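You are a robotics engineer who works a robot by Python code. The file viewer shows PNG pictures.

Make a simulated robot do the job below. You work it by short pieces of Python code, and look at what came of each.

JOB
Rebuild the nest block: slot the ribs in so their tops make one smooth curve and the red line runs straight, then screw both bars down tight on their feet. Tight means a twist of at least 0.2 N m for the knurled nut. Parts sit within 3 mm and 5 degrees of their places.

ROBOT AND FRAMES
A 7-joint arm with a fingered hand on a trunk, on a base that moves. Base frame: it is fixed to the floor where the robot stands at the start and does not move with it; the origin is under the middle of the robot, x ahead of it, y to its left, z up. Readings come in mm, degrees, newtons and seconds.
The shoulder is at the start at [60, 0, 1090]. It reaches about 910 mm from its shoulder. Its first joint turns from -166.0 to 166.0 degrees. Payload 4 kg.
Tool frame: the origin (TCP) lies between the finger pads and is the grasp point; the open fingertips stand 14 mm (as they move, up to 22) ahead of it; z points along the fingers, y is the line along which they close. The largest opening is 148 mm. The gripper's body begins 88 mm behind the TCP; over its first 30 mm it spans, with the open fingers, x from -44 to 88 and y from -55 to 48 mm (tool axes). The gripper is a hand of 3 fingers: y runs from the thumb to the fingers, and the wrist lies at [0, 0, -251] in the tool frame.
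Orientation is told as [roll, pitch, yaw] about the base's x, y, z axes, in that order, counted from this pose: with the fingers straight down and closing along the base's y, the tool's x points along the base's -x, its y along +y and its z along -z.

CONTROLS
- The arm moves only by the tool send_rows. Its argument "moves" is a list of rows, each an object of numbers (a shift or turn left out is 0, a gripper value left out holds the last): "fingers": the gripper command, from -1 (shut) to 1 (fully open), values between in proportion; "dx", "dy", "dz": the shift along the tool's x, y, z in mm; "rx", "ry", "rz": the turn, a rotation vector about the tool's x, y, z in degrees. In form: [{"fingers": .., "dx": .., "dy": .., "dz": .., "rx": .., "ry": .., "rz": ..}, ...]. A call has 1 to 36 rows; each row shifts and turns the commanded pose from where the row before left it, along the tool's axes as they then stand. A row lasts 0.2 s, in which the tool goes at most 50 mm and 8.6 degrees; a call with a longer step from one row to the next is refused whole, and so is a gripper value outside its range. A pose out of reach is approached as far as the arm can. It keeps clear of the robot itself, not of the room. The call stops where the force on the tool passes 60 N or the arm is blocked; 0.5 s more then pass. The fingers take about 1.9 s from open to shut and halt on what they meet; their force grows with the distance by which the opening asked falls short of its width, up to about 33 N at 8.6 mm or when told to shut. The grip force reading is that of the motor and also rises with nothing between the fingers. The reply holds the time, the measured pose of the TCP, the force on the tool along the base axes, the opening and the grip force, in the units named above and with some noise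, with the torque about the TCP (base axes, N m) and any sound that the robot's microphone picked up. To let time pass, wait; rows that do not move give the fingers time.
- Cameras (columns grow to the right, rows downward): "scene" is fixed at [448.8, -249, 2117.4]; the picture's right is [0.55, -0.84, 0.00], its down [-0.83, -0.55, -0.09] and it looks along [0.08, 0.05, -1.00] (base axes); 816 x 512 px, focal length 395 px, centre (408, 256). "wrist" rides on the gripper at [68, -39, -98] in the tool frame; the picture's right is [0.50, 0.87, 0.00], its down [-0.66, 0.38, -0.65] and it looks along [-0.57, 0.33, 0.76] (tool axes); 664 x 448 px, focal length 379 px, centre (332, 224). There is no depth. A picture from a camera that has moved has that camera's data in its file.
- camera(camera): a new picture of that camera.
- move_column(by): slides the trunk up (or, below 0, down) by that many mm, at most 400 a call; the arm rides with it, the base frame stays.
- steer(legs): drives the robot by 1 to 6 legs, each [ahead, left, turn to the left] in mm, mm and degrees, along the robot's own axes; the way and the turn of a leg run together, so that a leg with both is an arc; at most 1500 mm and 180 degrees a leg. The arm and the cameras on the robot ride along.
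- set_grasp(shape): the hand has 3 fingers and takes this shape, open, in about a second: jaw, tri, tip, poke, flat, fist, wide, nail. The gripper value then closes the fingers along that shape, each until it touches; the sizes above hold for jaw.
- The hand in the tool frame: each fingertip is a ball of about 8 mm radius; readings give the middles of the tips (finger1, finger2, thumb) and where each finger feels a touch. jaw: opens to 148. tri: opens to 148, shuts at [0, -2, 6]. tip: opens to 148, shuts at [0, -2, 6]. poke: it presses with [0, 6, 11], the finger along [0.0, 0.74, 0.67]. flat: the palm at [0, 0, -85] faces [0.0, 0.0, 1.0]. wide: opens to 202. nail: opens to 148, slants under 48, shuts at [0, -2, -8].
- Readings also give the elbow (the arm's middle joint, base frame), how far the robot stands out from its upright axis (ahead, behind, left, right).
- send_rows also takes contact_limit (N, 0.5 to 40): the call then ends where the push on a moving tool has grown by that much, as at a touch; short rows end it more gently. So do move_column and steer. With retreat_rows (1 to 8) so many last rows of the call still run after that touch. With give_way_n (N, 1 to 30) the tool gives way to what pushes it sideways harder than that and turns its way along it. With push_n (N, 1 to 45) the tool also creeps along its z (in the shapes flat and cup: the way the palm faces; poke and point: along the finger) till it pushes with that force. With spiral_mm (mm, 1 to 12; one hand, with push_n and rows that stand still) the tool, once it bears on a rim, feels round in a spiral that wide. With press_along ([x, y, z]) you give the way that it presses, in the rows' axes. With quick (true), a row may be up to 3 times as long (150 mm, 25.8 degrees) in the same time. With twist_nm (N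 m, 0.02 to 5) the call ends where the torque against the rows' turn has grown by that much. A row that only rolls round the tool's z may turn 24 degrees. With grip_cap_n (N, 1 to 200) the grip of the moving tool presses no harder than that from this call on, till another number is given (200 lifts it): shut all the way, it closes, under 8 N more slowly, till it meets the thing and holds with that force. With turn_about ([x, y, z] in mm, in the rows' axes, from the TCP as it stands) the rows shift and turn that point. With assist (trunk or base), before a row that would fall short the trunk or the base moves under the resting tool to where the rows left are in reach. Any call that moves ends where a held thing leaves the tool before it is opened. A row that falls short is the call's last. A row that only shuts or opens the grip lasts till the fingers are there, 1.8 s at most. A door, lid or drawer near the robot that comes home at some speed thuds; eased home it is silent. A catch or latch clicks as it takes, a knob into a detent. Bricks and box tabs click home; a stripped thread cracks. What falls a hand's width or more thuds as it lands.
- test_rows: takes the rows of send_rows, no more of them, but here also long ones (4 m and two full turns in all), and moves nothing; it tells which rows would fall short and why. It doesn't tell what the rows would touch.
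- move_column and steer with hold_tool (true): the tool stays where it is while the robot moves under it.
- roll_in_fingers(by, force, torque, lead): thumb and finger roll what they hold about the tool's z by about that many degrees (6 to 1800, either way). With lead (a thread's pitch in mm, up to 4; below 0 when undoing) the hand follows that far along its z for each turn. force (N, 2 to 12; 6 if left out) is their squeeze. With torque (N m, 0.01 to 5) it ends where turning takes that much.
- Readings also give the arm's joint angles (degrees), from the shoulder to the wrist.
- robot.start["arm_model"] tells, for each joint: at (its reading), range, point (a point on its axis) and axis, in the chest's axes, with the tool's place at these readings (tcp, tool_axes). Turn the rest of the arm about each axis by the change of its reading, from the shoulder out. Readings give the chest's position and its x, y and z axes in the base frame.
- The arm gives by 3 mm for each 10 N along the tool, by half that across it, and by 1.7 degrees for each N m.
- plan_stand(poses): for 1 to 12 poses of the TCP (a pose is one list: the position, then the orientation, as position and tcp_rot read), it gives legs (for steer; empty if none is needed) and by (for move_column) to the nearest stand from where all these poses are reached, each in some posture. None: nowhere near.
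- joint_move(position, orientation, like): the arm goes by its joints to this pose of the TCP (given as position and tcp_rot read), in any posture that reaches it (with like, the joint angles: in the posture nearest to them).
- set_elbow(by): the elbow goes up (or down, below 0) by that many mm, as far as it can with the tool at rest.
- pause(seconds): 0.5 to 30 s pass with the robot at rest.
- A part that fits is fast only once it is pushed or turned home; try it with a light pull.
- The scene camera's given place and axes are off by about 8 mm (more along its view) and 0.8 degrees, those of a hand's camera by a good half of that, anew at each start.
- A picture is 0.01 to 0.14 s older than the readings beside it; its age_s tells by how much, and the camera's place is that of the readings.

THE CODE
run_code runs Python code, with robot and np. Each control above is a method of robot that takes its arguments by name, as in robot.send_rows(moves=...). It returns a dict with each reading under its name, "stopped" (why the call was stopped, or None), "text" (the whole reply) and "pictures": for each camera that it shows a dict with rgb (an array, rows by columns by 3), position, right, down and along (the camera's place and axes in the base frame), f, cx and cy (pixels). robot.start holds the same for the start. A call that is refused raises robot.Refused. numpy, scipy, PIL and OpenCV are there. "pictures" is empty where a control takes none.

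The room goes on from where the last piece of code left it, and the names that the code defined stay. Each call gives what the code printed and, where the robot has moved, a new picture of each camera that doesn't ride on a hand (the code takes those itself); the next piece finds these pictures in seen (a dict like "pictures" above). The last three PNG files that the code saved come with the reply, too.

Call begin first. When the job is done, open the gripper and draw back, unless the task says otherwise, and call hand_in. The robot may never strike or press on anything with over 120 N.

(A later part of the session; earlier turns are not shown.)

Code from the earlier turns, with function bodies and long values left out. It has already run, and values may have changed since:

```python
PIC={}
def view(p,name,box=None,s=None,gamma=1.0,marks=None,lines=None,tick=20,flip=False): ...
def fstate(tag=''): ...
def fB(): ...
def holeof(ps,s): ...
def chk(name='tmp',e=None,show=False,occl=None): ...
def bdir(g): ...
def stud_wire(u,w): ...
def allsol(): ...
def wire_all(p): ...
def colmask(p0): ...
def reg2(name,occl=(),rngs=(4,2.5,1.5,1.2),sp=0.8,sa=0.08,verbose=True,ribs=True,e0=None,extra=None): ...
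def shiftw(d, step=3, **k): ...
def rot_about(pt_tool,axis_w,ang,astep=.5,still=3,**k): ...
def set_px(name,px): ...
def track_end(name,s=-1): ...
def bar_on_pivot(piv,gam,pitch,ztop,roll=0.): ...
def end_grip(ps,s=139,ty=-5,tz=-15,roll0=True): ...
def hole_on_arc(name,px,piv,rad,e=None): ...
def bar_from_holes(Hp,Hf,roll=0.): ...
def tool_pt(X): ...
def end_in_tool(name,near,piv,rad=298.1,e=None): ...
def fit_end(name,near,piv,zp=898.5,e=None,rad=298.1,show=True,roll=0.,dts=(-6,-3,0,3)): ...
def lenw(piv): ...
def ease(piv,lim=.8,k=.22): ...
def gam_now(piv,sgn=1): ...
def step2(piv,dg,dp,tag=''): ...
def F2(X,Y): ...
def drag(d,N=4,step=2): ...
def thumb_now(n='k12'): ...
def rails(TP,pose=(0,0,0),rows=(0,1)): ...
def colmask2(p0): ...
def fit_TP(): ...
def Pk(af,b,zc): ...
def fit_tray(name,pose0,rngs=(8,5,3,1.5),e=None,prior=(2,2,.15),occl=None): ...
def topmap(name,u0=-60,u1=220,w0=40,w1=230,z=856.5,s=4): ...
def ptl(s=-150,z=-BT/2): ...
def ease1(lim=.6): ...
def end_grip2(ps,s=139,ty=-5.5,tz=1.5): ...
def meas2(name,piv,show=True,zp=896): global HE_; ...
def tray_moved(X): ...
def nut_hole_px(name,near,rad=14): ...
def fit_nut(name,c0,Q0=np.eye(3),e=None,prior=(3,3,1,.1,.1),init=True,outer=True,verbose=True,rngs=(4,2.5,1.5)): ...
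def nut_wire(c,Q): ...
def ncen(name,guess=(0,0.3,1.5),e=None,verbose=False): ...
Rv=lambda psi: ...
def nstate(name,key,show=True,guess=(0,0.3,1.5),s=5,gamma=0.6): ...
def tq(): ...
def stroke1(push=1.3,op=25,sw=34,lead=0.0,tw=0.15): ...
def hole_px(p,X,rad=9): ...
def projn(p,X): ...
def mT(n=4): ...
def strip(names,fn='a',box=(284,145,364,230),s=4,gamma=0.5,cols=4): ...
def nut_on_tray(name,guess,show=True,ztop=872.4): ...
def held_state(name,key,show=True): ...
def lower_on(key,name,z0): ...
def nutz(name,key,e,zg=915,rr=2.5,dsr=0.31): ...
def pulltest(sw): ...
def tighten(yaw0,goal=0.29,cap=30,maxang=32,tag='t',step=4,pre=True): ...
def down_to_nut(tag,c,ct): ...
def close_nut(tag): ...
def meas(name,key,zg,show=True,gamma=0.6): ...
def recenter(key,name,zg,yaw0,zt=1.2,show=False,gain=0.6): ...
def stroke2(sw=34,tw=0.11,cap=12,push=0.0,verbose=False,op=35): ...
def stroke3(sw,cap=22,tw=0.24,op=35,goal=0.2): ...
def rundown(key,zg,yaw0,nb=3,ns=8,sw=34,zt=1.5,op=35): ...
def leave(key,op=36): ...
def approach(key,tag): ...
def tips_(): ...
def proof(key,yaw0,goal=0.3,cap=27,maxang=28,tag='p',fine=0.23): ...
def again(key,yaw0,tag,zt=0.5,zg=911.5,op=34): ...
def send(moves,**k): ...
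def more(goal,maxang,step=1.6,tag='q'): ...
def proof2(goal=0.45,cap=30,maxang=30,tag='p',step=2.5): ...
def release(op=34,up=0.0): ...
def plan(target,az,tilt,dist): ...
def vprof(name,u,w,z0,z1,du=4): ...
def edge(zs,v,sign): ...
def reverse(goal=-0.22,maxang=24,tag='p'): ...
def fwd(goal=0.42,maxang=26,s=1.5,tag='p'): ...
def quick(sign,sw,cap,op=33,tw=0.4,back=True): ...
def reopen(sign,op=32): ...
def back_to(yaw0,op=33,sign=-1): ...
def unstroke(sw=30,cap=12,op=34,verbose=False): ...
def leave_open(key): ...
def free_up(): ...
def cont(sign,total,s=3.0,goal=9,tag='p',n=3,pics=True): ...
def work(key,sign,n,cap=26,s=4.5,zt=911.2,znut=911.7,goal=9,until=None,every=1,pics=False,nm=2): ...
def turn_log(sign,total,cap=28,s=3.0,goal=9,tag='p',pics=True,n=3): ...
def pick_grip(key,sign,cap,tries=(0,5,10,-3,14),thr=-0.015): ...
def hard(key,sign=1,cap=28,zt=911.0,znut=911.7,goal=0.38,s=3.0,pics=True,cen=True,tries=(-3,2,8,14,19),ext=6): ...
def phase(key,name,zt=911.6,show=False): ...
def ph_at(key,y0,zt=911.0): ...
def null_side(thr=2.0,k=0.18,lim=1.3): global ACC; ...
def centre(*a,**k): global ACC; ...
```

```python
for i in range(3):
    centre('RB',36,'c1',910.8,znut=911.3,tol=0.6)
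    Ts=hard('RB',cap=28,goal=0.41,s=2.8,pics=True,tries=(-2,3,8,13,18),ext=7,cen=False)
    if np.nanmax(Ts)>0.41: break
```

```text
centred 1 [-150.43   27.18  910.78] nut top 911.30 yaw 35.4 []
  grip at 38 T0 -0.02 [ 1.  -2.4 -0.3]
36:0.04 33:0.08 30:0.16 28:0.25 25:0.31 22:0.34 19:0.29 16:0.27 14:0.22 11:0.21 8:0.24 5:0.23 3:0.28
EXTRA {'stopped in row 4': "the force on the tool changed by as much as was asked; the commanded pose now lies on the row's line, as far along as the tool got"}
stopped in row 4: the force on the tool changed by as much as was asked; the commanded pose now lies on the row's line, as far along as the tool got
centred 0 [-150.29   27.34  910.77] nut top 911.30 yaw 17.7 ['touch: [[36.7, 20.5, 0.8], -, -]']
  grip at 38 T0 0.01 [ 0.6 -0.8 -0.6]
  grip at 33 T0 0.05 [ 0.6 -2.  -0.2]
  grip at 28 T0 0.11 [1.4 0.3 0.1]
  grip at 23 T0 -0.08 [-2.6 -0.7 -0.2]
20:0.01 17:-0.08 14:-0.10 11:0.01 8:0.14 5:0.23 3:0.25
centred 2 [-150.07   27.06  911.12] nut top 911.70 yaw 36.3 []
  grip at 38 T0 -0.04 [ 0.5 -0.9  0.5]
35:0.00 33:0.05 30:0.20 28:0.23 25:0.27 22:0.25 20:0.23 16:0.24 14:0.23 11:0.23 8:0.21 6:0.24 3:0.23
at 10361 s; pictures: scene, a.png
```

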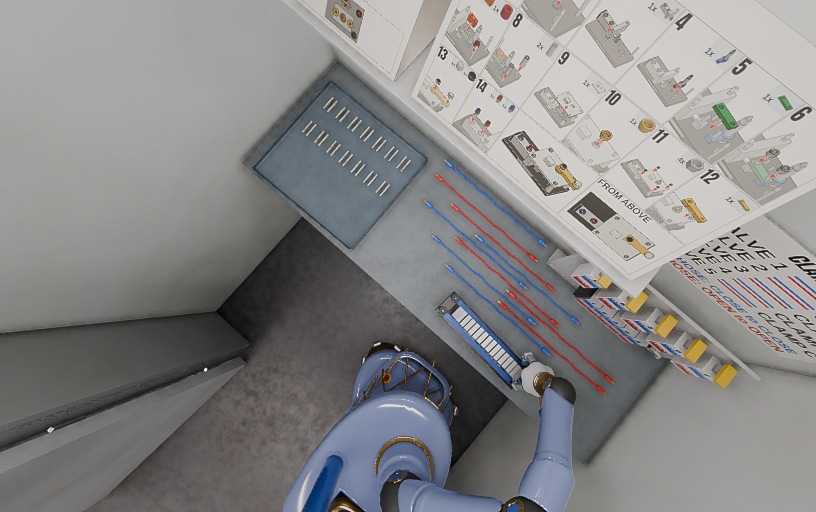

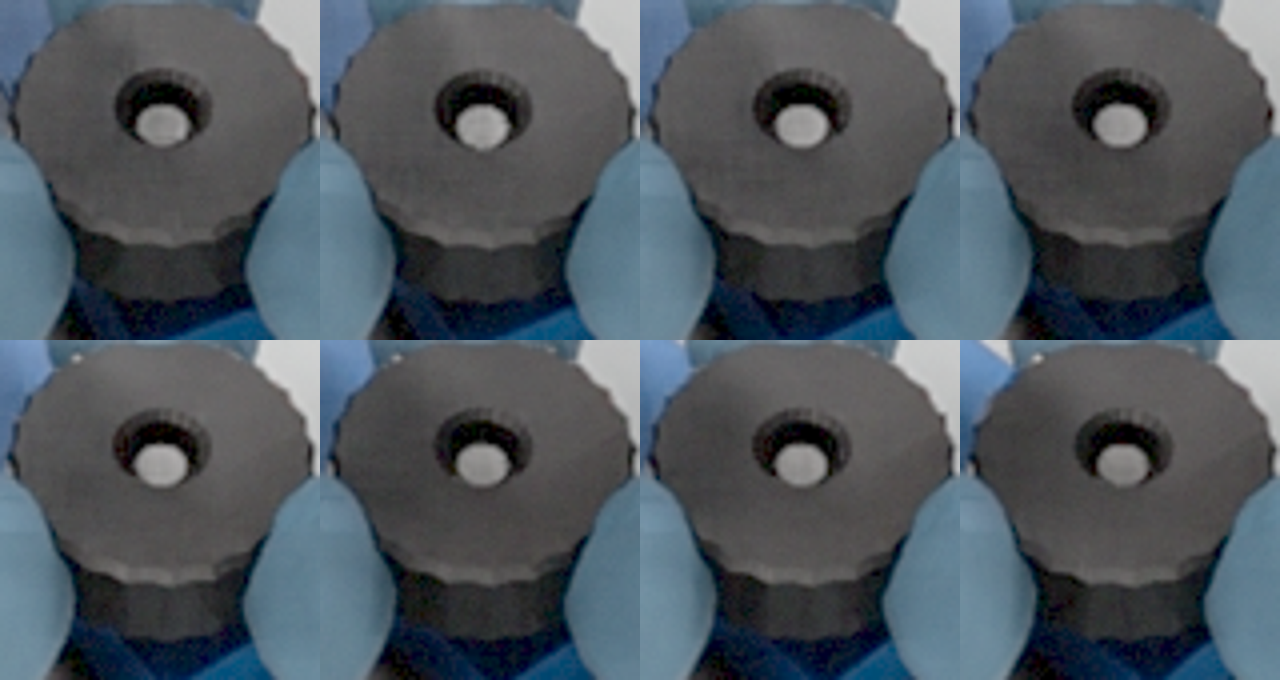

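```python
for i in range(3):
    centre('RB',36,'c1',910.8,znut=911.3,tol=0.6)
    Ts=hard('RB',cap=28,goal=0.41,s=2.8,pics=True,tries=(-2,3,8,13,18),ext=7,cen=False)
    if np.nanmax(Ts)>0.41: break
```

```text
EXTRA {'stopped in row 2': "the force on the tool changed by as much as was asked; the commanded pose now lies on the row's line, as far along as the tool got"}
stopped in row 2: the force on the tool changed by as much as was asked; the commanded pose now lies on the row's line, as far along as the tool got
centred 2 [-150.31   26.92  911.3 ] nut top 911.30 yaw 11.6 ['touch: [[36.8, 18.6, 1.2], -, -]']
  grip at 38 T0 -0.03 [ 0.1 -2.1 -0. ]
35:0.05 33:0.14 30:0.24 27:0.33 25:0.35 22:0.37 19:0.36 16:0.34 14:0.34 11:0.31 8:0.40 6:0.42
at 10398 s; pictures: scene, a.png
```

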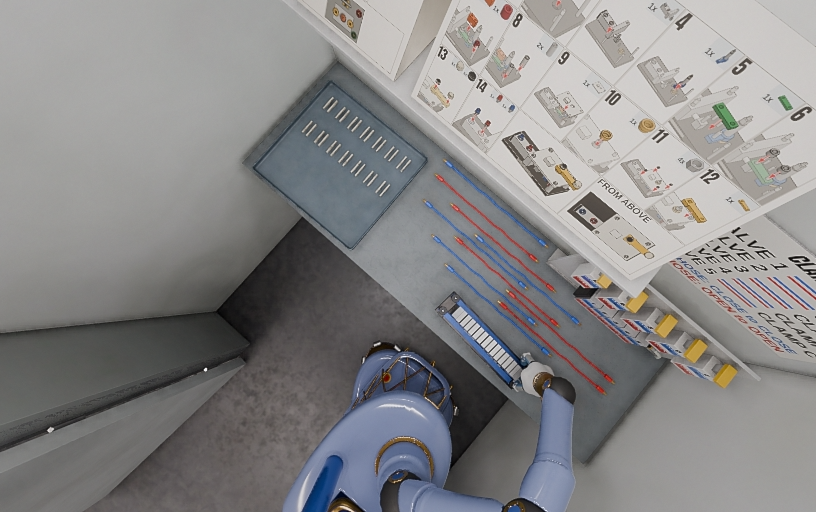

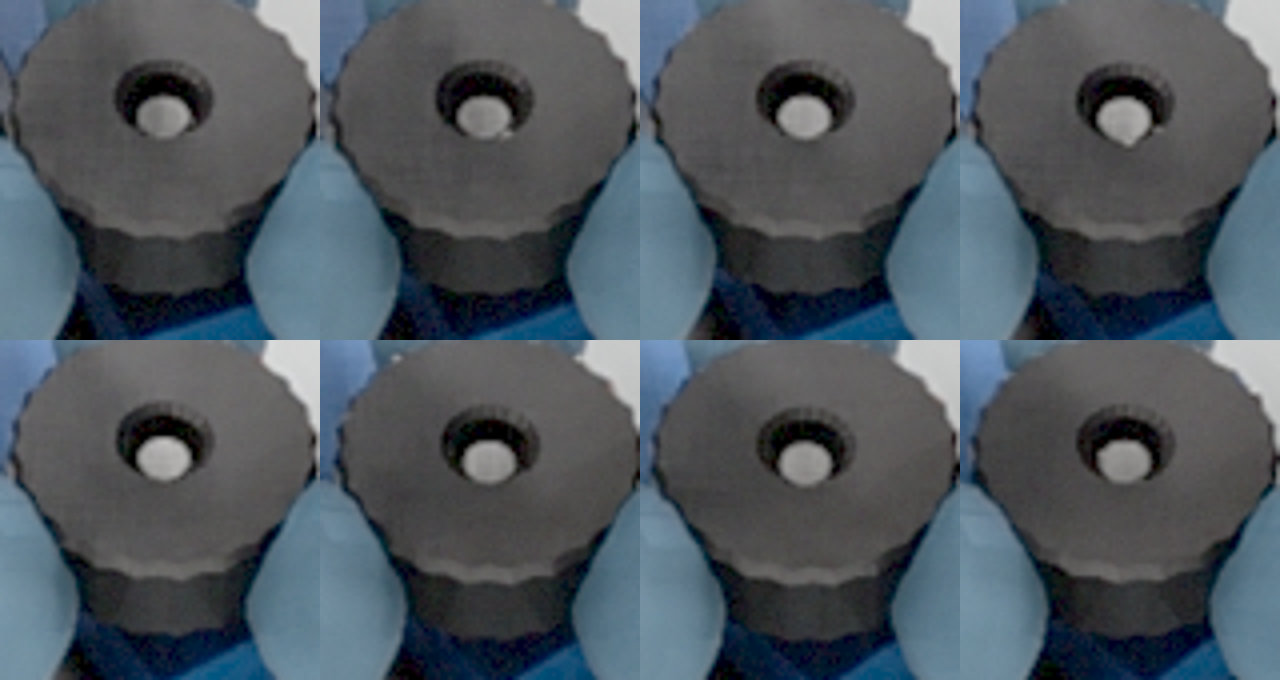

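```python
centre('RB',36,'c1',910.8,znut=911.3,tol=0.6); phase('RB','c1',911.3)
Ts=hard('RB',cap=29,goal=0.44,s=2.6,pics=True,tries=(-2,3,8,13,18),ext=7,cen=False)
centre('RB',36,'c1',910.8,znut=911.3,tol=0.6); phase('RB','c1',911.3)
```

```text
centred 0 [-149.44   27.1   910.21] nut top 911.10 yaw 35.9 []
  knurl phase 8.8 amp 0.83 ds -0.15 z 911.1
  grip at 38 T0 0.01 [1.9 2.4 0.1]
  grip at 33 T0 0.06 [ 1.7  2.1 -0.2]
  grip at 28 T0 -0.07 [-2.   1.8 -0.4]
EXTRA {'stopped in row 4': 'the torque grew by the amount asked; the commanded pose is now the measured one'}
finger drift [[3.6, 15.8, 1.8], [-12.0, 9.3, 5.1], [0.1, -17.8, 4.9]]
26:0.09 23:0.19 20:0.09 18:0.00 15:0.08 13:0.16 10:0.28 8:0.36 5:0.42
freed t 10442.9 op 31.0 gf 0.1 [[8.7, 18.5, 1.9], [-16.9, 12.2, 4.8], [-0.5, -21.3, 3.7]] [-0.39, -3.39, -1.29] ['touch: [[25.3, 33.8, -15.7], -, -]']
centred 3 [-150.14   26.64  911.29] nut top 911.10 yaw 35.9 []
  knurl phase 9.8 amp 0.88 ds 0.00 z 911.1
at 10447 s; pictures: scene, a.png
```

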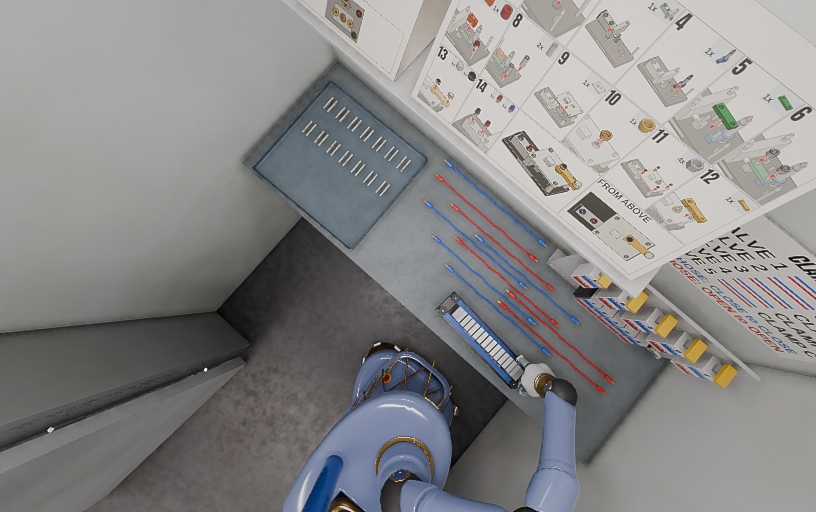

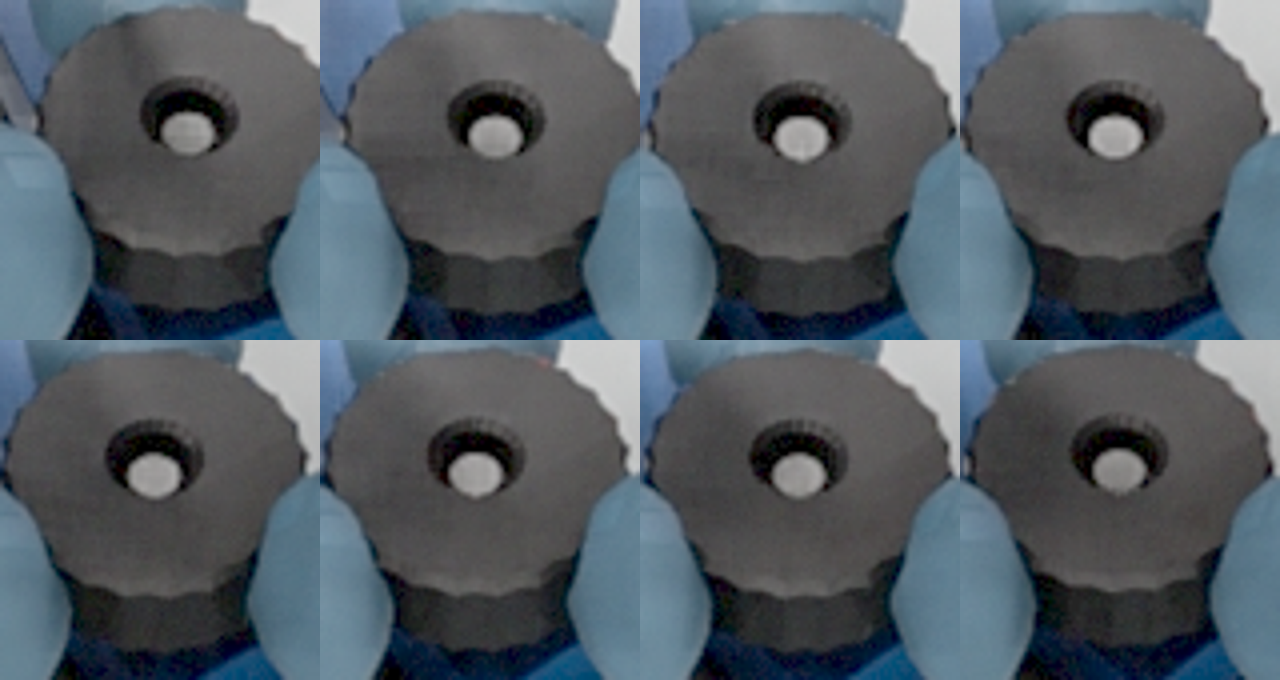

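```python
fstate()
centre('RB',27,'c1',910.8,znut=911.3,tol=0.5); phase('RB','c1',911.3); view(PIC['c1'],'b',box=(262,130,382,250),s=6,flip=True,gamma=0.6)
Ts=hard('RB',cap=28,goal=0.42,s=2.6,pics=True,tries=(9,12,6),ext=5,cen=False)
centre('RB',27,'c2',910.8,znut=911.3,tol=0.6); phase('RB','c2',911.3); view(PIC['c2'],'c',box=(262,130,382,250),s=6,flip=True,gamma=0.6)
```

```text
t 10447.3 op 33.2 gf 0.1 [[21.0, 12.6, 5.9], [-20.7, 13.0, 5.6], [-0.6, -24.0, 5.4]] [-0.14, 0.37, -0.12] []
centred 5 [-150.17   26.52  910.73] nut top 911.30 yaw 27.1 []
  knurl phase 14.1 amp 0.51 ds 0.00 z 911.3
  grip at 27 T0 -0.06 [-1.2 -1.8  0.2]
24:-0.06 22:0.01 20:0.11 17:0.22 15:0.30 12:0.42
centred 2 [-149.88   27.31  910.33] nut top 911.20 yaw 26.7 ['touch: [[34.6, 23.9, -1.2], -, -]']
  knurl phase 11.5 amp 0.70 ds -0.15 z 911.2
at 10478 s; pictures: scene, b.png, a.png, c.png
```

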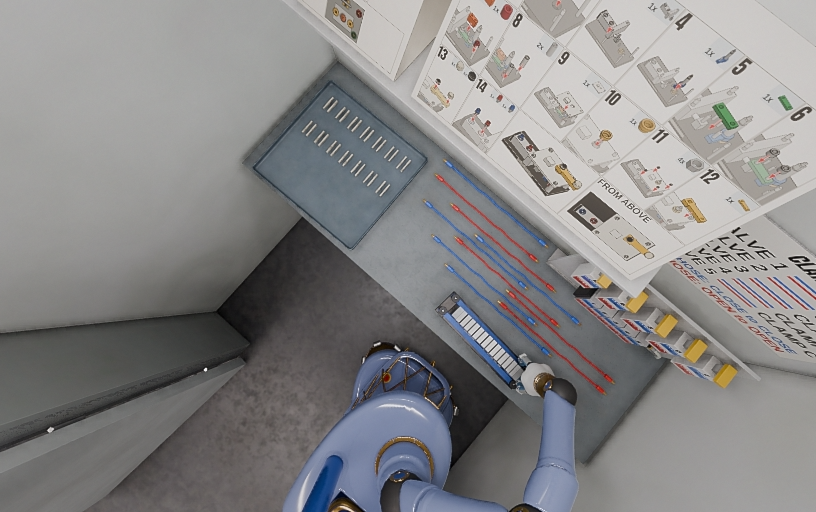

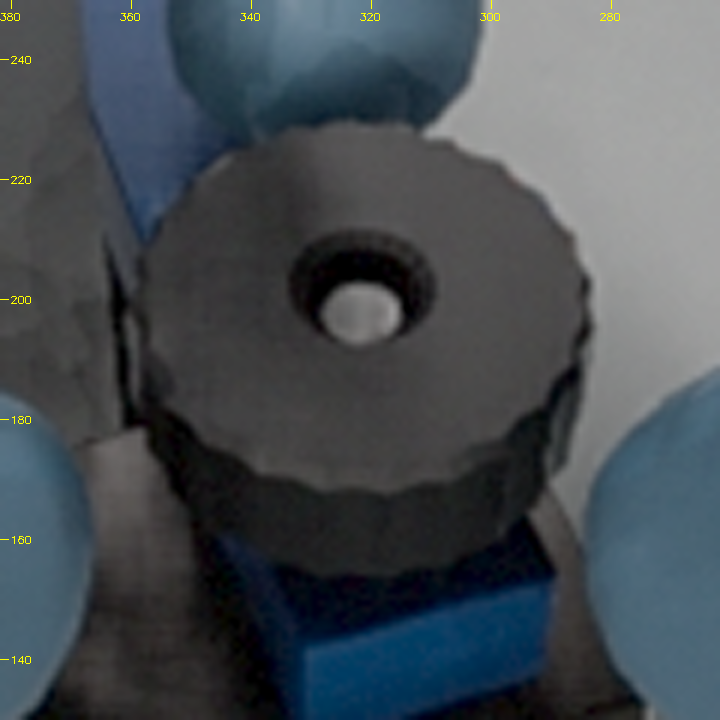

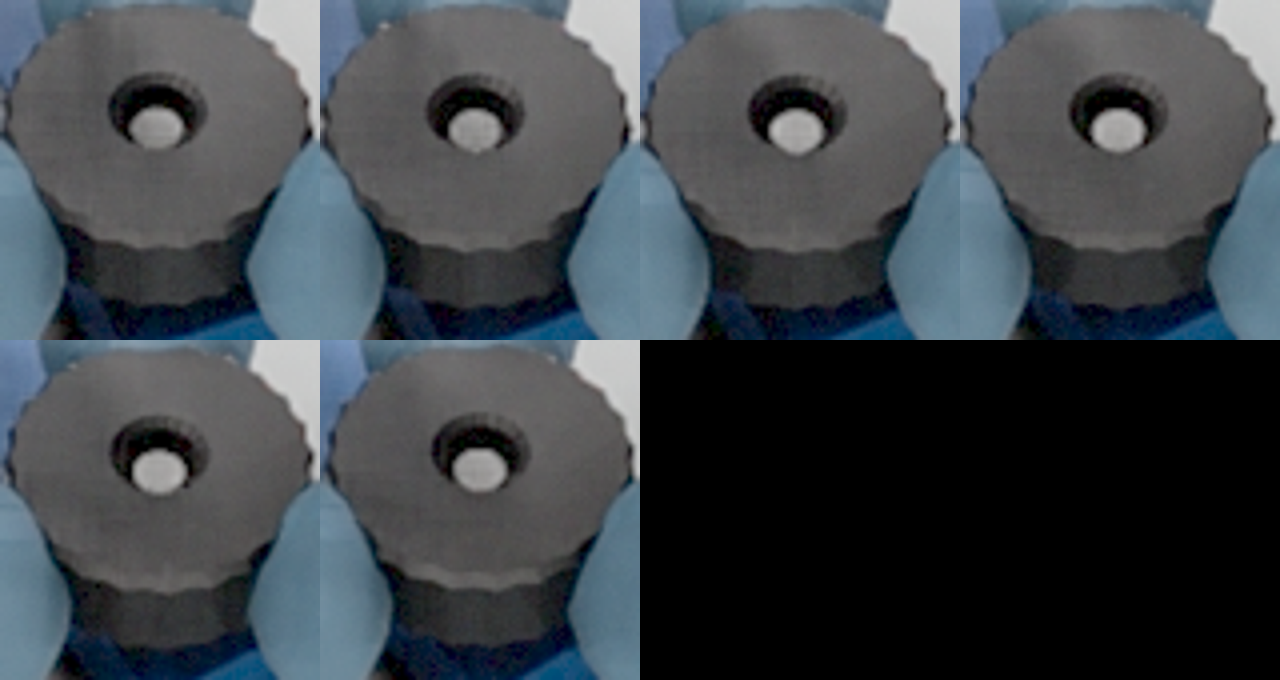

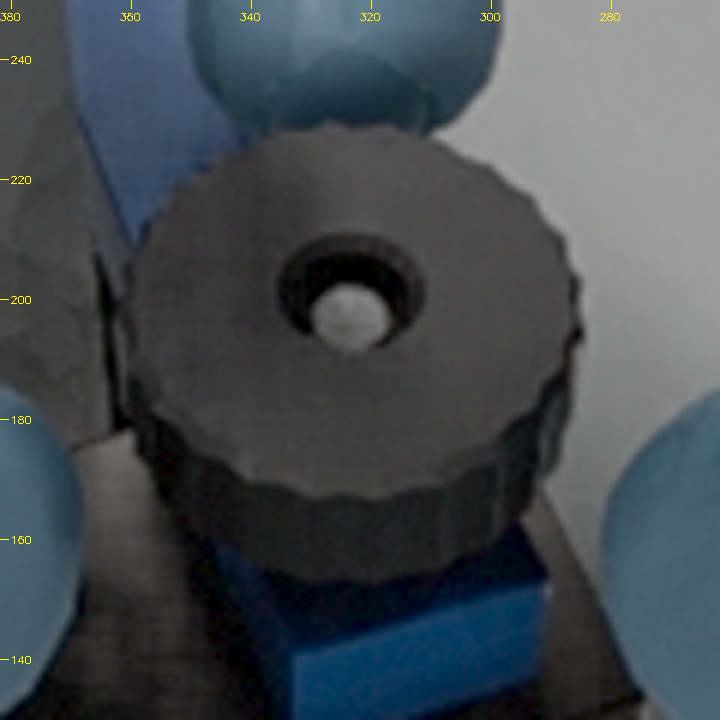

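```python
leave_open('RB')
approach('LB','l')
centre('LB',-100,'c1',911.1,znut=911.6,tol=0.55); view(PIC['c1'],'b',box=(262,130,382,250),s=5,flip=True,gamma=0.6)
Ts=hard('LB',cap=27,goal=0.33,s=2.6,pics=False,tries=(7,12,17,-2,2),ext=5,cen=False)
centre('LB',-100,'c2',911.1,znut=911.6,tol=0.55); view(PIC['c2'],'c',box=(262,130,382,250),s=5,flip=True,gamma=0.6)
phase('LB','c1',911.5); phase('LB','c2',911.5)
```

```text
mid t 10479.9 op 33.4 gf 0.1 [[21.9, 12.5, 5.2], [-20.7, 12.1, 4.8], [-0.1, -25.8, 6.0]] [0.73, -0.6, 1.09] ['touch: [[36.3, 22.4, -0.4], -, -]']
None
up t 10481.5 op 33.8 gf 0.1 [[21.6, 12.9, 6.5], [-20.7, 12.1, 4.8], [-0.1, -25.8, 6.0]] [-0.13, -0.06, 0.15] []
t 10489.8 pos [509.2, -383.8, 1036.2] rot [-0.2, -0.3, -110.1] F [0.1, -0.7, -0.3] T [0.02, -0.01, 0.03] open 33.8 gf 0.1 stop None
t 10490.9 pos [503.7, -383.6, 1002.6] rot [0.2, 0.3, -110.1] F [-0.4, -0.5, 0.5] T [-0.04, 0.03, 0.0] open 33.8 gf 0.2 stop None
[ 148.28   23.19 1002.78]
[153.47  24.1  964.21]
[149.46  26.97 929.12]
None
 t 10500.4 op 33.8 gf 0.0 [[21.6, 12.9, 6.5], [-20.7, 12.1, 4.8], [-0.1, -25.8, 6.0]] [-0.08, -0.4, 0.26] []
centred 1 [149.88  27.46 911.77] nut top 911.70 yaw -99.8 []
  grip at -100 T0 -0.05 [ 1.8  1.7 -0.2]
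-102:-0.01 -105:0.03 -107:0.07 -109:0.16 -112:0.27 -114:0.31 -116:0.39
centred 2 [149.95  27.08 910.8 ] nut top 911.70 yaw -100.2 []
  knurl phase 4.2 amp 0.61 ds 0.00 z 911.7
  knurl phase 4.0 amp 0.45 ds 0.00 z 911.7
at 10537 s; pictures: scene, b.png, c.png
```

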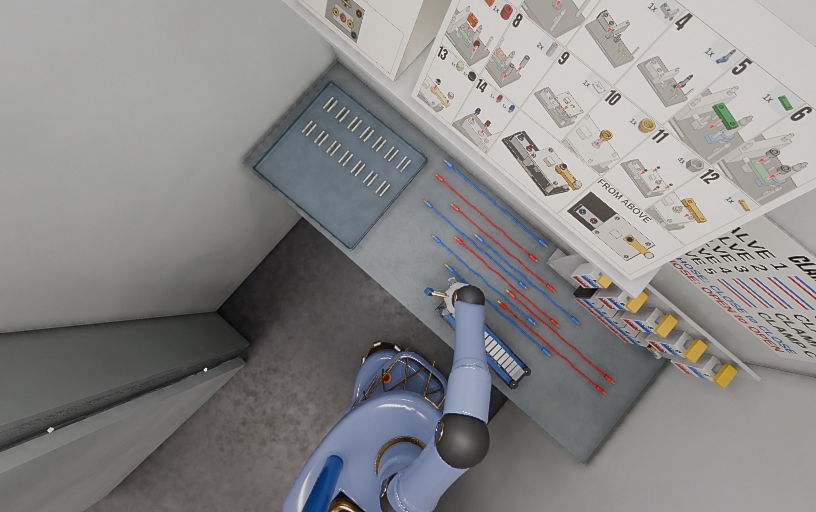

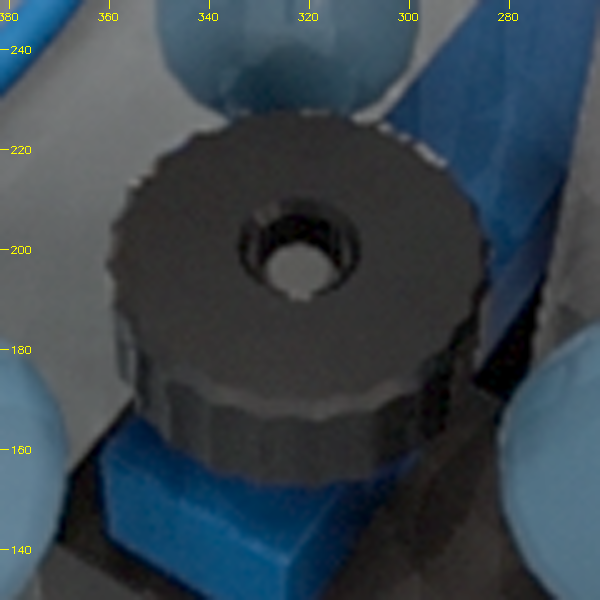

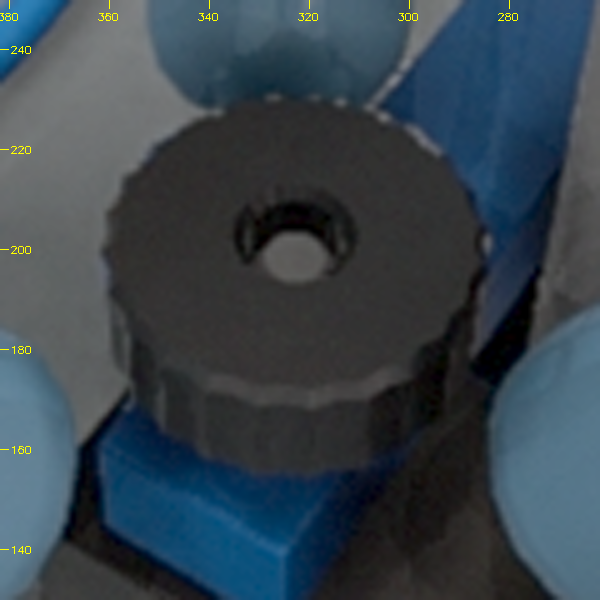

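```python
leave_open('LB')
approach('LF','l')
centre('LF',-50,'c1',911.2,znut=911.8,tol=0.55)
Ts=hard('LF',sign=-1,cap=27,goal=0.42,s=3,pics=True,tries=(0,5,10,-3),ext=3,cen=False)
```

```text
mid t 10538.7 op 35.4 gf 0.0 [[21.8, 11.3, 4.8], [-20.8, 11.6, 6.4], [0.7, -24.5, 5.3]] [-0.19, -0.24, -0.32] []
None
up t 10540.3 op 35.4 gf 0.1 [[21.8, 11.3, 4.8], [-20.8, 11.6, 6.4], [0.7, -24.5, 5.3]] [0.05, -0.26, -0.07] []
t 10546.8 pos [452.8, -372.6, 1036.2] rot [0.0, -0.1, -36.8] F [0.1, -0.5, 0.2] T [0.01, -0.02, -0.01] open 35.4 gf 0.0 stop None
t 10547.8 pos [453.6, -369.7, 1000.8] rot [-0.1, 0.0, -37.0] F [0.1, -0.8, 0.1] T [0.01, 0.0, 0.02] open 35.4 gf 0.0 stop None
[151.06 -28.29 999.54]
[150.85 -26.8  963.59]
[149.48 -27.48 928.24]
None
 t 10557.3 op 35.4 gf 0.1 [[21.8, 11.3, 4.8], [-20.8, 11.6, 6.4], [0.7, -24.5, 5.3]] [0.2, 0.01, 0.03] []
centred 4 [149.54 -27.05 911.  ] nut top 912.60 yaw -50.3 []
  grip at -51 T0 0.00 [-1.3 -0.7  0.4]
-48:-0.05 -45:-0.10 -42:-0.17 -39:-0.19 -36:-0.22 -33:-0.17 -30:-0.12 -26:-0.14 -24:-0.15 -21:-0.17
at 10600 s; pictures: scene, a.png
```

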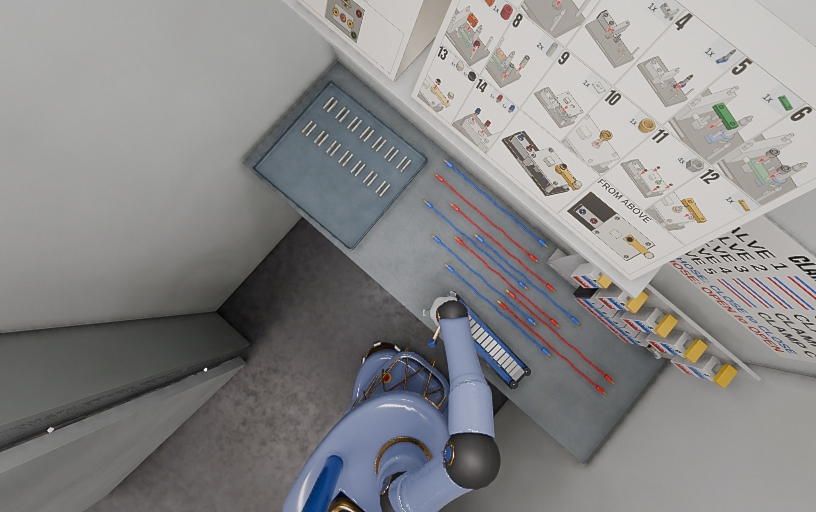

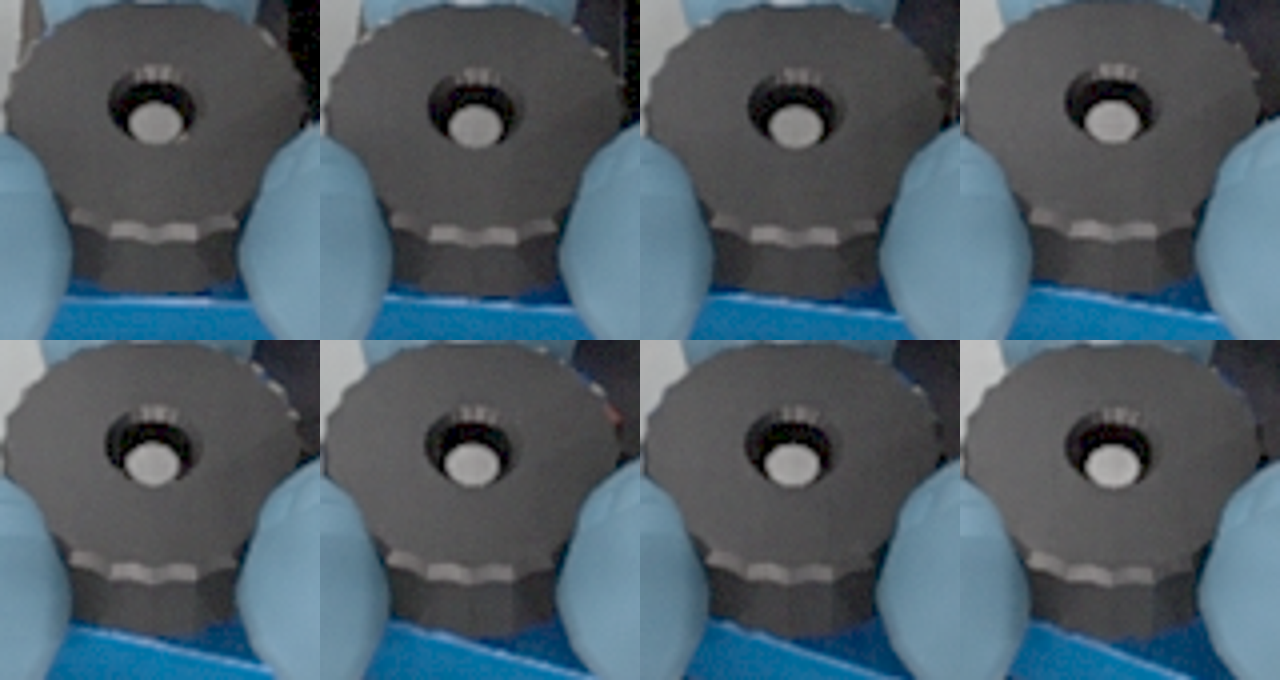

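```python
o=work('LF',-1,5,cap=21,s=5.6,every=1,zt=911.4,znut=912.2,nm=2)
```

```text
centred 2 [149.64 -27.27 910.93] nut top 912.70 yaw -50.8 []
T0 -0.02 F(-0.6 -0.2 -0.2) -46:-0.12(-0) -40:-0.26(0) -35:-0.33(-3) -29:-0.23(-0) -24:-0.19(-0)
   mean 0.25
centred 1 [149.68 -27.33 912.05] nut top 912.80 yaw -51.0 []
-35:-0.14(1) None [-3.83 -2.55  0.68] ['touch: [[10.3, 5.5, 4.3], [-12.8, 7.6, 5.7], [-1.0, -11.3, 5.0]]']
-29:-0.14(1) None [-4.41 -3.8   1.05] ['touch: [[9.3, 6.9, 5.4], [-13.2, 7.8, 5.2], [-0.3, -11.7, 5.2]]']
finger drift [[7.3, -7.0, -1.3], [10.1, 6.7, -5.6], [0.0, -12.2, 5.4]]
T0 -0.06 F(-1.6 -0.8 0.3) -46:-0.17(-0) -40:-0.17(0) -35:-0.14(1) -29:-0.14(1)
freed t 10643.8 op 33.1 gf 0.0 [[21.5, 12.2, 6.2], [-22.5, 13.4, 6.3], [-0.1, -24.6, 5.7]] [-0.12, 0.09, 0.01] []
centred 5 [150.93 -27.71 912.59] nut top 911.50 yaw -50.8 ['touch: [-, [-33.3, 22.5, 0.6], -]']
T0 0.05 F(-0.3 -0.7 0.6) -46:-0.06(-0) -40:-0.18(-2) -34:-0.19(-2) -29:-0.22(-0) -23:-0.19(-3)
   mean 0.20
centred 1 [149.96 -26.51 911.95] nut top 912.60 yaw -51.0 []
T0 -0.03 F(0.4 -1.2 0.1) -46:-0.11(0) -40:-0.23(-0) -35:-0.21(-0) -29:-0.19(0) -23:-0.20(0)
   mean 0.21
centred 3 [149.71 -27.37 911.4 ] nut top 912.80 yaw -51.0 []
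T0 -0.06 F(-0.5 -0.4 0.1) -46:-0.17(-0) -40:-0.04(0) -34:-0.12(1) -29:-0.04(1) -23:0.06(1)
   mean 0.03
at 10711 s; pictures: scene
```

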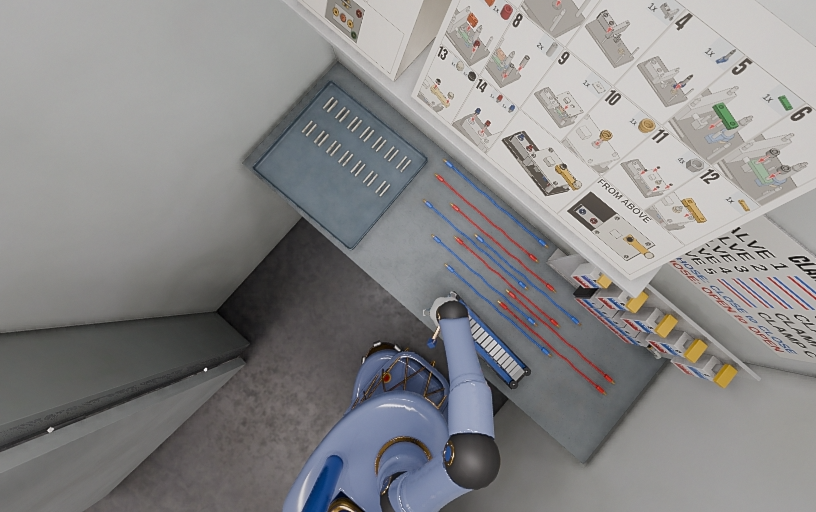

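```python
fstate()
leave_open('LF')
approach('RF','r')
for i in range(4):
    centre('RF',-62,'c1',910.8,znut=911.2,tol=0.6)
    Ts=hard('RF',sign=-1,cap=28,goal=0.48,s=3.8,pics=(i==3),tries=(0,5,10,15,-3),ext=5,cen=False)
```

```text
t 10710.8 op 35.4 gf 0.0 [[20.7, 12.6, 5.6], [-22.0, 13.1, 6.1], [-0.3, -24.2, 6.5]] [-0.28, -0.21, -0.71] []
mid t 10712.8 op 35.3 gf 0.0 [[20.7, 12.6, 5.6], [-21.2, 13.4, 5.8], [-0.3, -24.2, 6.5]] [-0.24, 0.41, 0.22] ['touch: [-, [-36.3, 21.1, -0.5], -]']
None
up t 10714.4 op 34.6 gf 0.0 [[20.7, 12.6, 5.6], [-22.1, 12.2, 6.0], [-0.3, -24.2, 6.5]] [0.29, -0.06, -0.06] []
t 10720.7 pos [386.1, -664.5, 1036.0] rot [0.1, -0.1, -49.4] F [0.3, -0.3, 0.7] T [0.02, -0.03, 0.0] open 34.6 gf 0.1 stop None
t 10721.6 pos [384.8, -663.5, 1000.1] rot [0.1, -0.1, -49.4] F [-0.9, 0.4, -0.8] T [-0.02, -0.01, 0.03] open 34.6 gf 0.1 stop None
[-150.67  -28.65 1002.63]
[-148.7   -24.82  964.87]
[-151.61  -27.21  928.62]
None
 t 10731.3 op 34.6 gf 0.1 [[20.7, 12.6, 5.6], [-22.1, 12.2, 6.0], [-0.3, -24.2, 6.5]] [0.31, 0.12, -0.26] []
centred 3 [-150.09  -27.53  910.15] nut top 910.80 yaw -62.3 []
  grip at -62 T0 0.02 [-0.7 -0.1 -0.4]
-59:-0.04 -55:-0.13 -52:-0.21 -48:-0.21 -45:-0.23 -41:-0.22 -38:-0.23 -34:-0.26 -31:-0.21
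centred 0 [-150.2   -27.55  910.27] nut top 911.00 yaw -62.2 []
  grip at -62 T0 -0.01 [ 1.2 -2.5  0.4]
  grip at -57 T0 -0.05 [ 0.9 -0.7  0.2]
  grip at -52 T0 -0.12 [-1.6  1.1 -0. ]
  grip at -47 T0 0.02 [-1.7  2.3 -0.2]
-43:0.01 -39:-0.03 -35:-0.17 -31:-0.23
centred 5 [-149.97  -26.43  910.39] nut top 911.00 yaw -61.9 []
  grip at -62 T0 0.06 [-2.3 -0.8 -0.2]
-58:-0.01 -54:-0.12 -51:-0.21 -47:-0.28 -43:-0.30 -39:-0.30 -35:-0.23 -31:-0.15
centred 3 [-149.79  -26.6   910.69] nut top 911.10 yaw -61.9 []
  grip at -62 T0 0.00 [-1.   0.2  0.1]
-42:-0.23 None [-0.84 -4.12  0.01] ['touch: [[10.3, 5.8, 5.0], [-10.3, 7.7, 4.7], [0.0, -12.6, 4.7]]']
-58:-0.07 -54:-0.16 -50:-0.24 -47:-0.23 -42:-0.23 -38:-0.13 -34:-0.13 -30:-0.16
at 10875 s; pictures: scene, a.png
```

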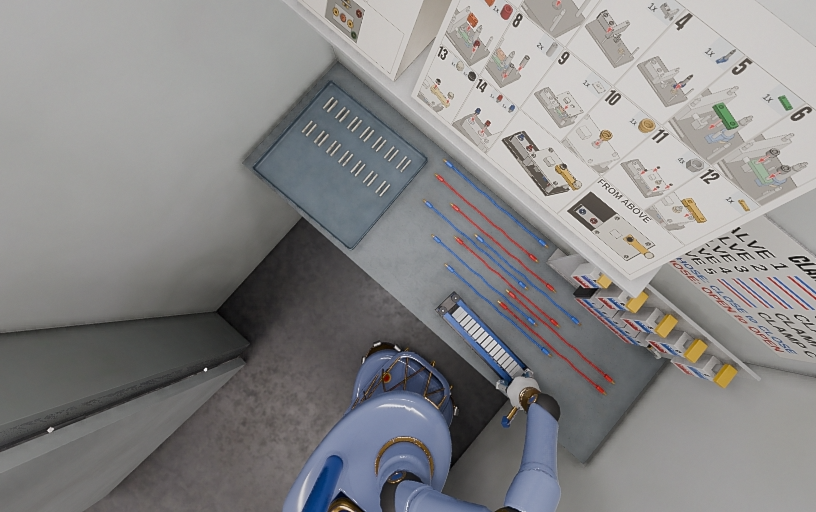

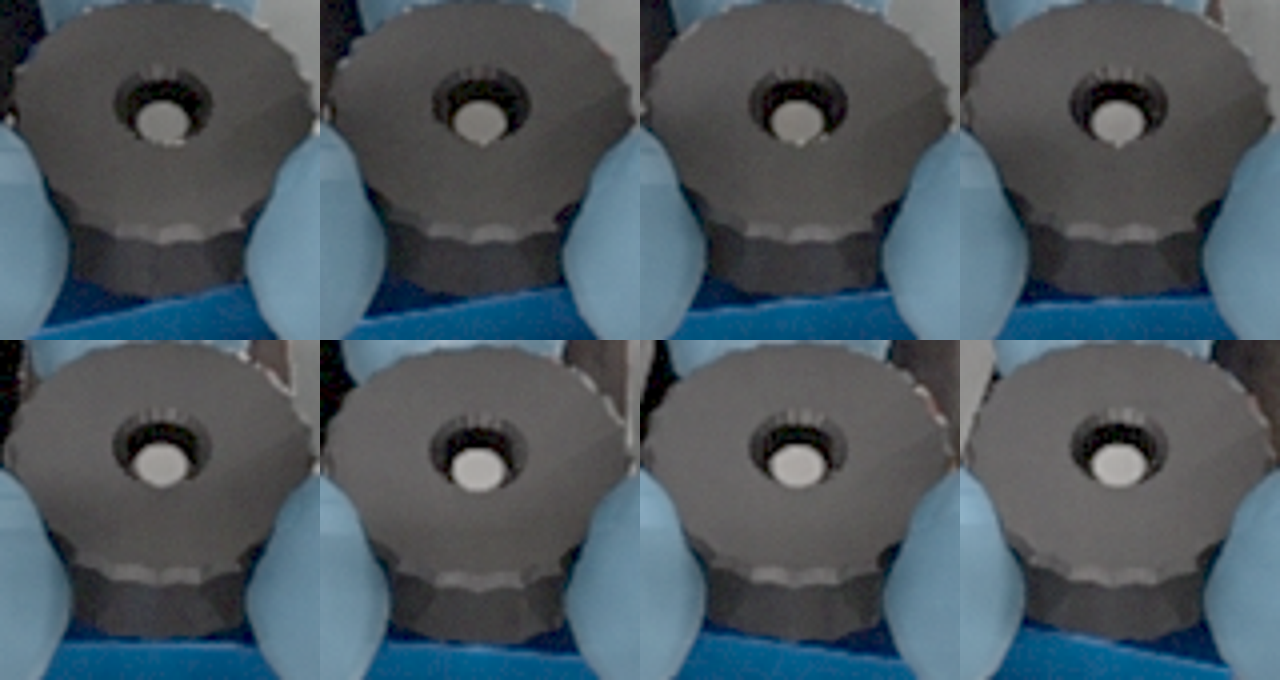

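```python
for i in range(5):
    centre('RF',-62,'c1',911.0,znut=911.3,tol=0.65)
    Ts=hard('RF',sign=-1,cap=23,goal=0.48,s=5.2,pics=False,tries=(0,-3,5),ext=4,cen=False)
```

```text
centred 2 [-150.05  -27.36  911.21] nut top 911.10 yaw -61.8 []
  grip at -62 T0 -0.01 [-0.7  0.  -0.2]
  grip at -65 T0 0.02 [-1.1 -0.7 -0.3]
-60:-0.08 -56:-0.20 -51:-0.22 -46:-0.23 -41:-0.23 -36:-0.20 -32:-0.21
centred 2 [-149.82  -27.11  910.75] nut top 911.10 yaw -62.0 []
  grip at -62 T0 -0.02 [-0.2  0.1 -0. ]
  grip at -65 T0 0.01 [-1.6 -0.2  0.3]
-60:-0.06 -56:-0.17 -51:-0.17 -46:-0.14 -41:-0.12 -36:-0.14 -31:-0.14
centred 2 [-150.21  -27.09  911.47] nut top 911.20 yaw -61.8 []
  grip at -62 T0 -0.01 [ 0.5  0.1 -0.3]
  grip at -65 T0 0.01 [ 0.1 -0.7 -0.5]
-60:-0.04 -56:-0.16 -51:-0.17 -46:-0.16 -41:-0.14 -36:-0.15 -31:-0.14
centred 4 [-149.88  -26.93  910.83] nut top 911.20 yaw -62.1 []
  grip at -62 T0 -0.02 [ 0.2  0.9 -0.3]
  grip at -65 T0 0.00 [-0.9  0.5  0.1]
-61:-0.05 -56:-0.15 -51:-0.09 -46:-0.08 -41:-0.12 -36:-0.07 -32:-0.10
centred 0 [-150.13  -27.    911.25] nut top 911.30 yaw -62.3 []
  grip at -62 T0 -0.02 [-0.7  0.2  0.3]
  grip at -65 T0 0.03 [0.5 0.2 0.1]
-60:-0.06 -54:-0.15 -48:-0.11 -43:-0.07 -37:-0.11 -32:-0.13
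at 11033 s; pictures: scene
```

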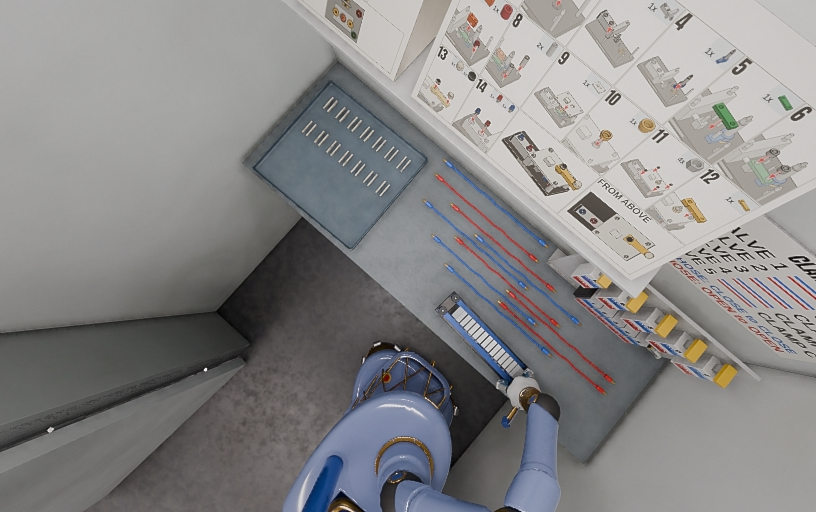

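```python
leave_open('RF')
approach('LF','l')
o=work('LF',-1,6,cap=16,s=7,every=1,zt=911.8,znut=912.4,nm=2,until=lambda m:m<0.04)
```

```text
mid t 11035.1 op 34.7 gf 0.0 [[21.0, 11.8, 5.7], [-21.0, 13.0, 6.2], [-0.4, -25.7, 6.1]] [-0.23, 0.32, 0.3] []
None
up t 11036.7 op 34.7 gf 0.0 [[21.0, 11.8, 5.7], [-21.0, 13.0, 6.2], [-0.4, -25.7, 6.1]] [-0.02, 0.26, 0.2] []
t 11042.8 pos [455.1, -372.0, 1035.6] rot [-0.4, 0.4, -37.3] F [0.3, 0.2, 0.1] T [-0.02, -0.02, 0.0] open 34.7 gf 0.1 stop None
t 11043.9 pos [451.1, -371.5, 1002.5] rot [0.2, 0.0, -37.2] F [0.2, 0.3, 0.9] T [0.0, -0.03, -0.01] open 34.7 gf 0.1 stop None
[ 148.97  -30.1  1001.31]
[149.37 -28.19 963.91]
[151.39 -25.96 928.69]
None
 t 11053.4 op 34.7 gf 0.1 [[21.0, 11.8, 5.7], [-21.0, 13.0, 6.2], [-0.4, -25.7, 6.1]] [0.01, -0.02, -0.11] []
centred 5 [149.33 -26.91 912.33] nut top 912.80 yaw -50.6 []
T0 -0.01 F(0.1 0.7 -0.2) -44:-0.10(-0) -37:-0.07(-0) -30:-0.08(-0) -23:-0.04(0)
   mean 0.07
centred 3 [150.26 -27.23 911.12] nut top 912.40 yaw -51.0 []
T0 0.01 F(-0.6 -0.2 0.4) -44:-0.08(0) -37:-0.10(0) -30:-0.06(-0) -24:-0.06(1)
   mean 0.07
centred 1 [150.25 -27.24 912.39] nut top 912.60 yaw -51.1 []
T0 -0.04 F(0.8 -0.9 0.2) -44:-0.06(0) -37:-0.05(1) -30:-0.02(0) -23:-0.03(1)
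   mean 0.03
at 11107 s; pictures: scene
```

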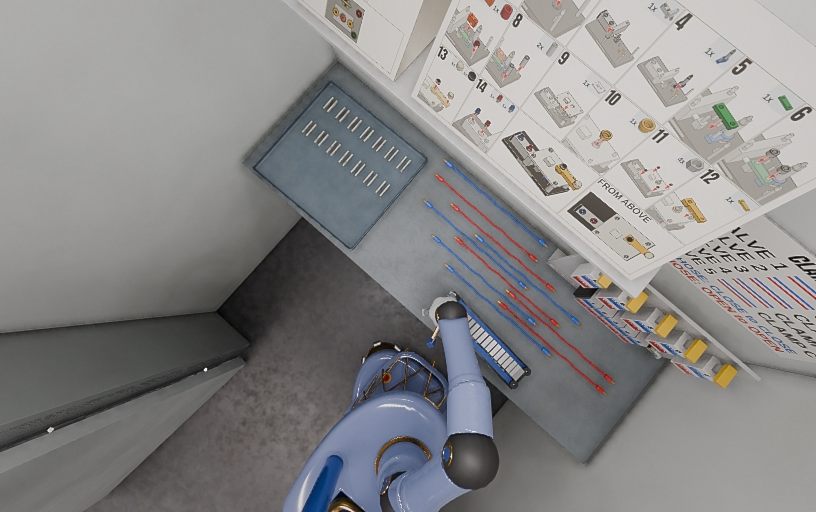

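```python
centre('LF',-51,'c1',912.8,znut=912.7)
st=None
for i in range(9):
    st=unstroke(29,verbose=(i%4==0))
    if st: break
    if i==4: recenter('LF','u1',913.0,-51,zt=0.0)
print(st)
assert not st
centre('LF',-22,'c1',913.0,znut=913.0)
for i in range(9):
    st=stroke2(29,verbose=(i%4==0 or i>6),op=34)
    if st: break
    if i==4: recenter('LF','u1',912.7,-22,zt=0.0)
print(st)
if not st: o=work('LF',+1,5,cap=16,s=7,every=1,zt=911.7,znut=912.2,until=lambda m:m>0.11,nm=2,goal=0.3)
```

```text
centred 1 [149.5  -27.33 912.45] nut top 913.10 yaw -51.0 []
  turn -29.0 None F [3.3, -2.1, -0.4] Tz -0.06 gf 11.4
  turn -29.2 None F [0.0, -1.6, 1.2] Tz -0.03 gf 12.4
u1 TCP [149.92 -28.21 912.41] rpy [  0.34  -0.14 -51.44] nut top 913.10 (guess 913.00) res -0.30 score 0.42 e [-2.08 -1.01 -0.28]
  turn -29.1 None F [-2.8, 0.6, -0.5] Tz -0.03 gf 12.3
None
centred 1 [150.44 -26.69 912.63] nut top 913.30 yaw -22.1 []
  grip (12.0, 1) turn 28.4 None F [-0.6, 0.6, -1.0] Tz 0.04 gf 11.9
  grip (8.0, 1) turn 29.0 None F [0.1, -0.3, -0.2] Tz 0.03 gf 8.0
u1 TCP [150.19 -26.17 912.45] rpy [  0.28  -0.34 -21.9 ] nut top 912.80 (guess 912.70) res 0.00 score 0.48 e [-1.36 -0.55 -0.45]
  grip (8.1, 1) turn 29.1 None F [3.5, 0.4, 0.8] Tz 0.03 gf 12.4
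  grip (8.4, 1) turn 28.9 None F [-0.3, -0.8, -0.8] Tz 0.02 gf 12.1
None
centred 1 [150.24 -26.92 912.3 ] nut top 912.40 yaw -23.2 []
T0 0.04 F(-0.8 -1.4 0.1) -30:0.04(-2) -37:0.04(-1) -44:0.06(-0) -51:0.06(-0)
   mean 0.05
centred 3 [149.7  -26.62 911.7 ] nut top 912.60 yaw -23.2 []
T0 0.04 F(-1.2 -1.8 -0.2) -30:0.07(-0) -37:0.07(-0) -44:0.07(0) -51:0.08(1)
   mean 0.08
centred 1 [149.58 -27.23 912.23] nut top 912.30 yaw -22.6 []
T0 0.07 F(-0.6 -1.8 0.0) -30:0.12(0) -37:0.08(0) -44:0.06(-2) -51:0.11(1)
   mean 0.08
centred 5 [149.5  -26.56 911.85] nut top 912.50 yaw -23.3 []
T0 -0.06 F(-2.1 1.7 -0.2) -30:0.09(-0) -37:0.11(0) -44:0.13(-0) -51:0.12(-0)
   mean 0.12
at 11274 s; pictures: scene
```

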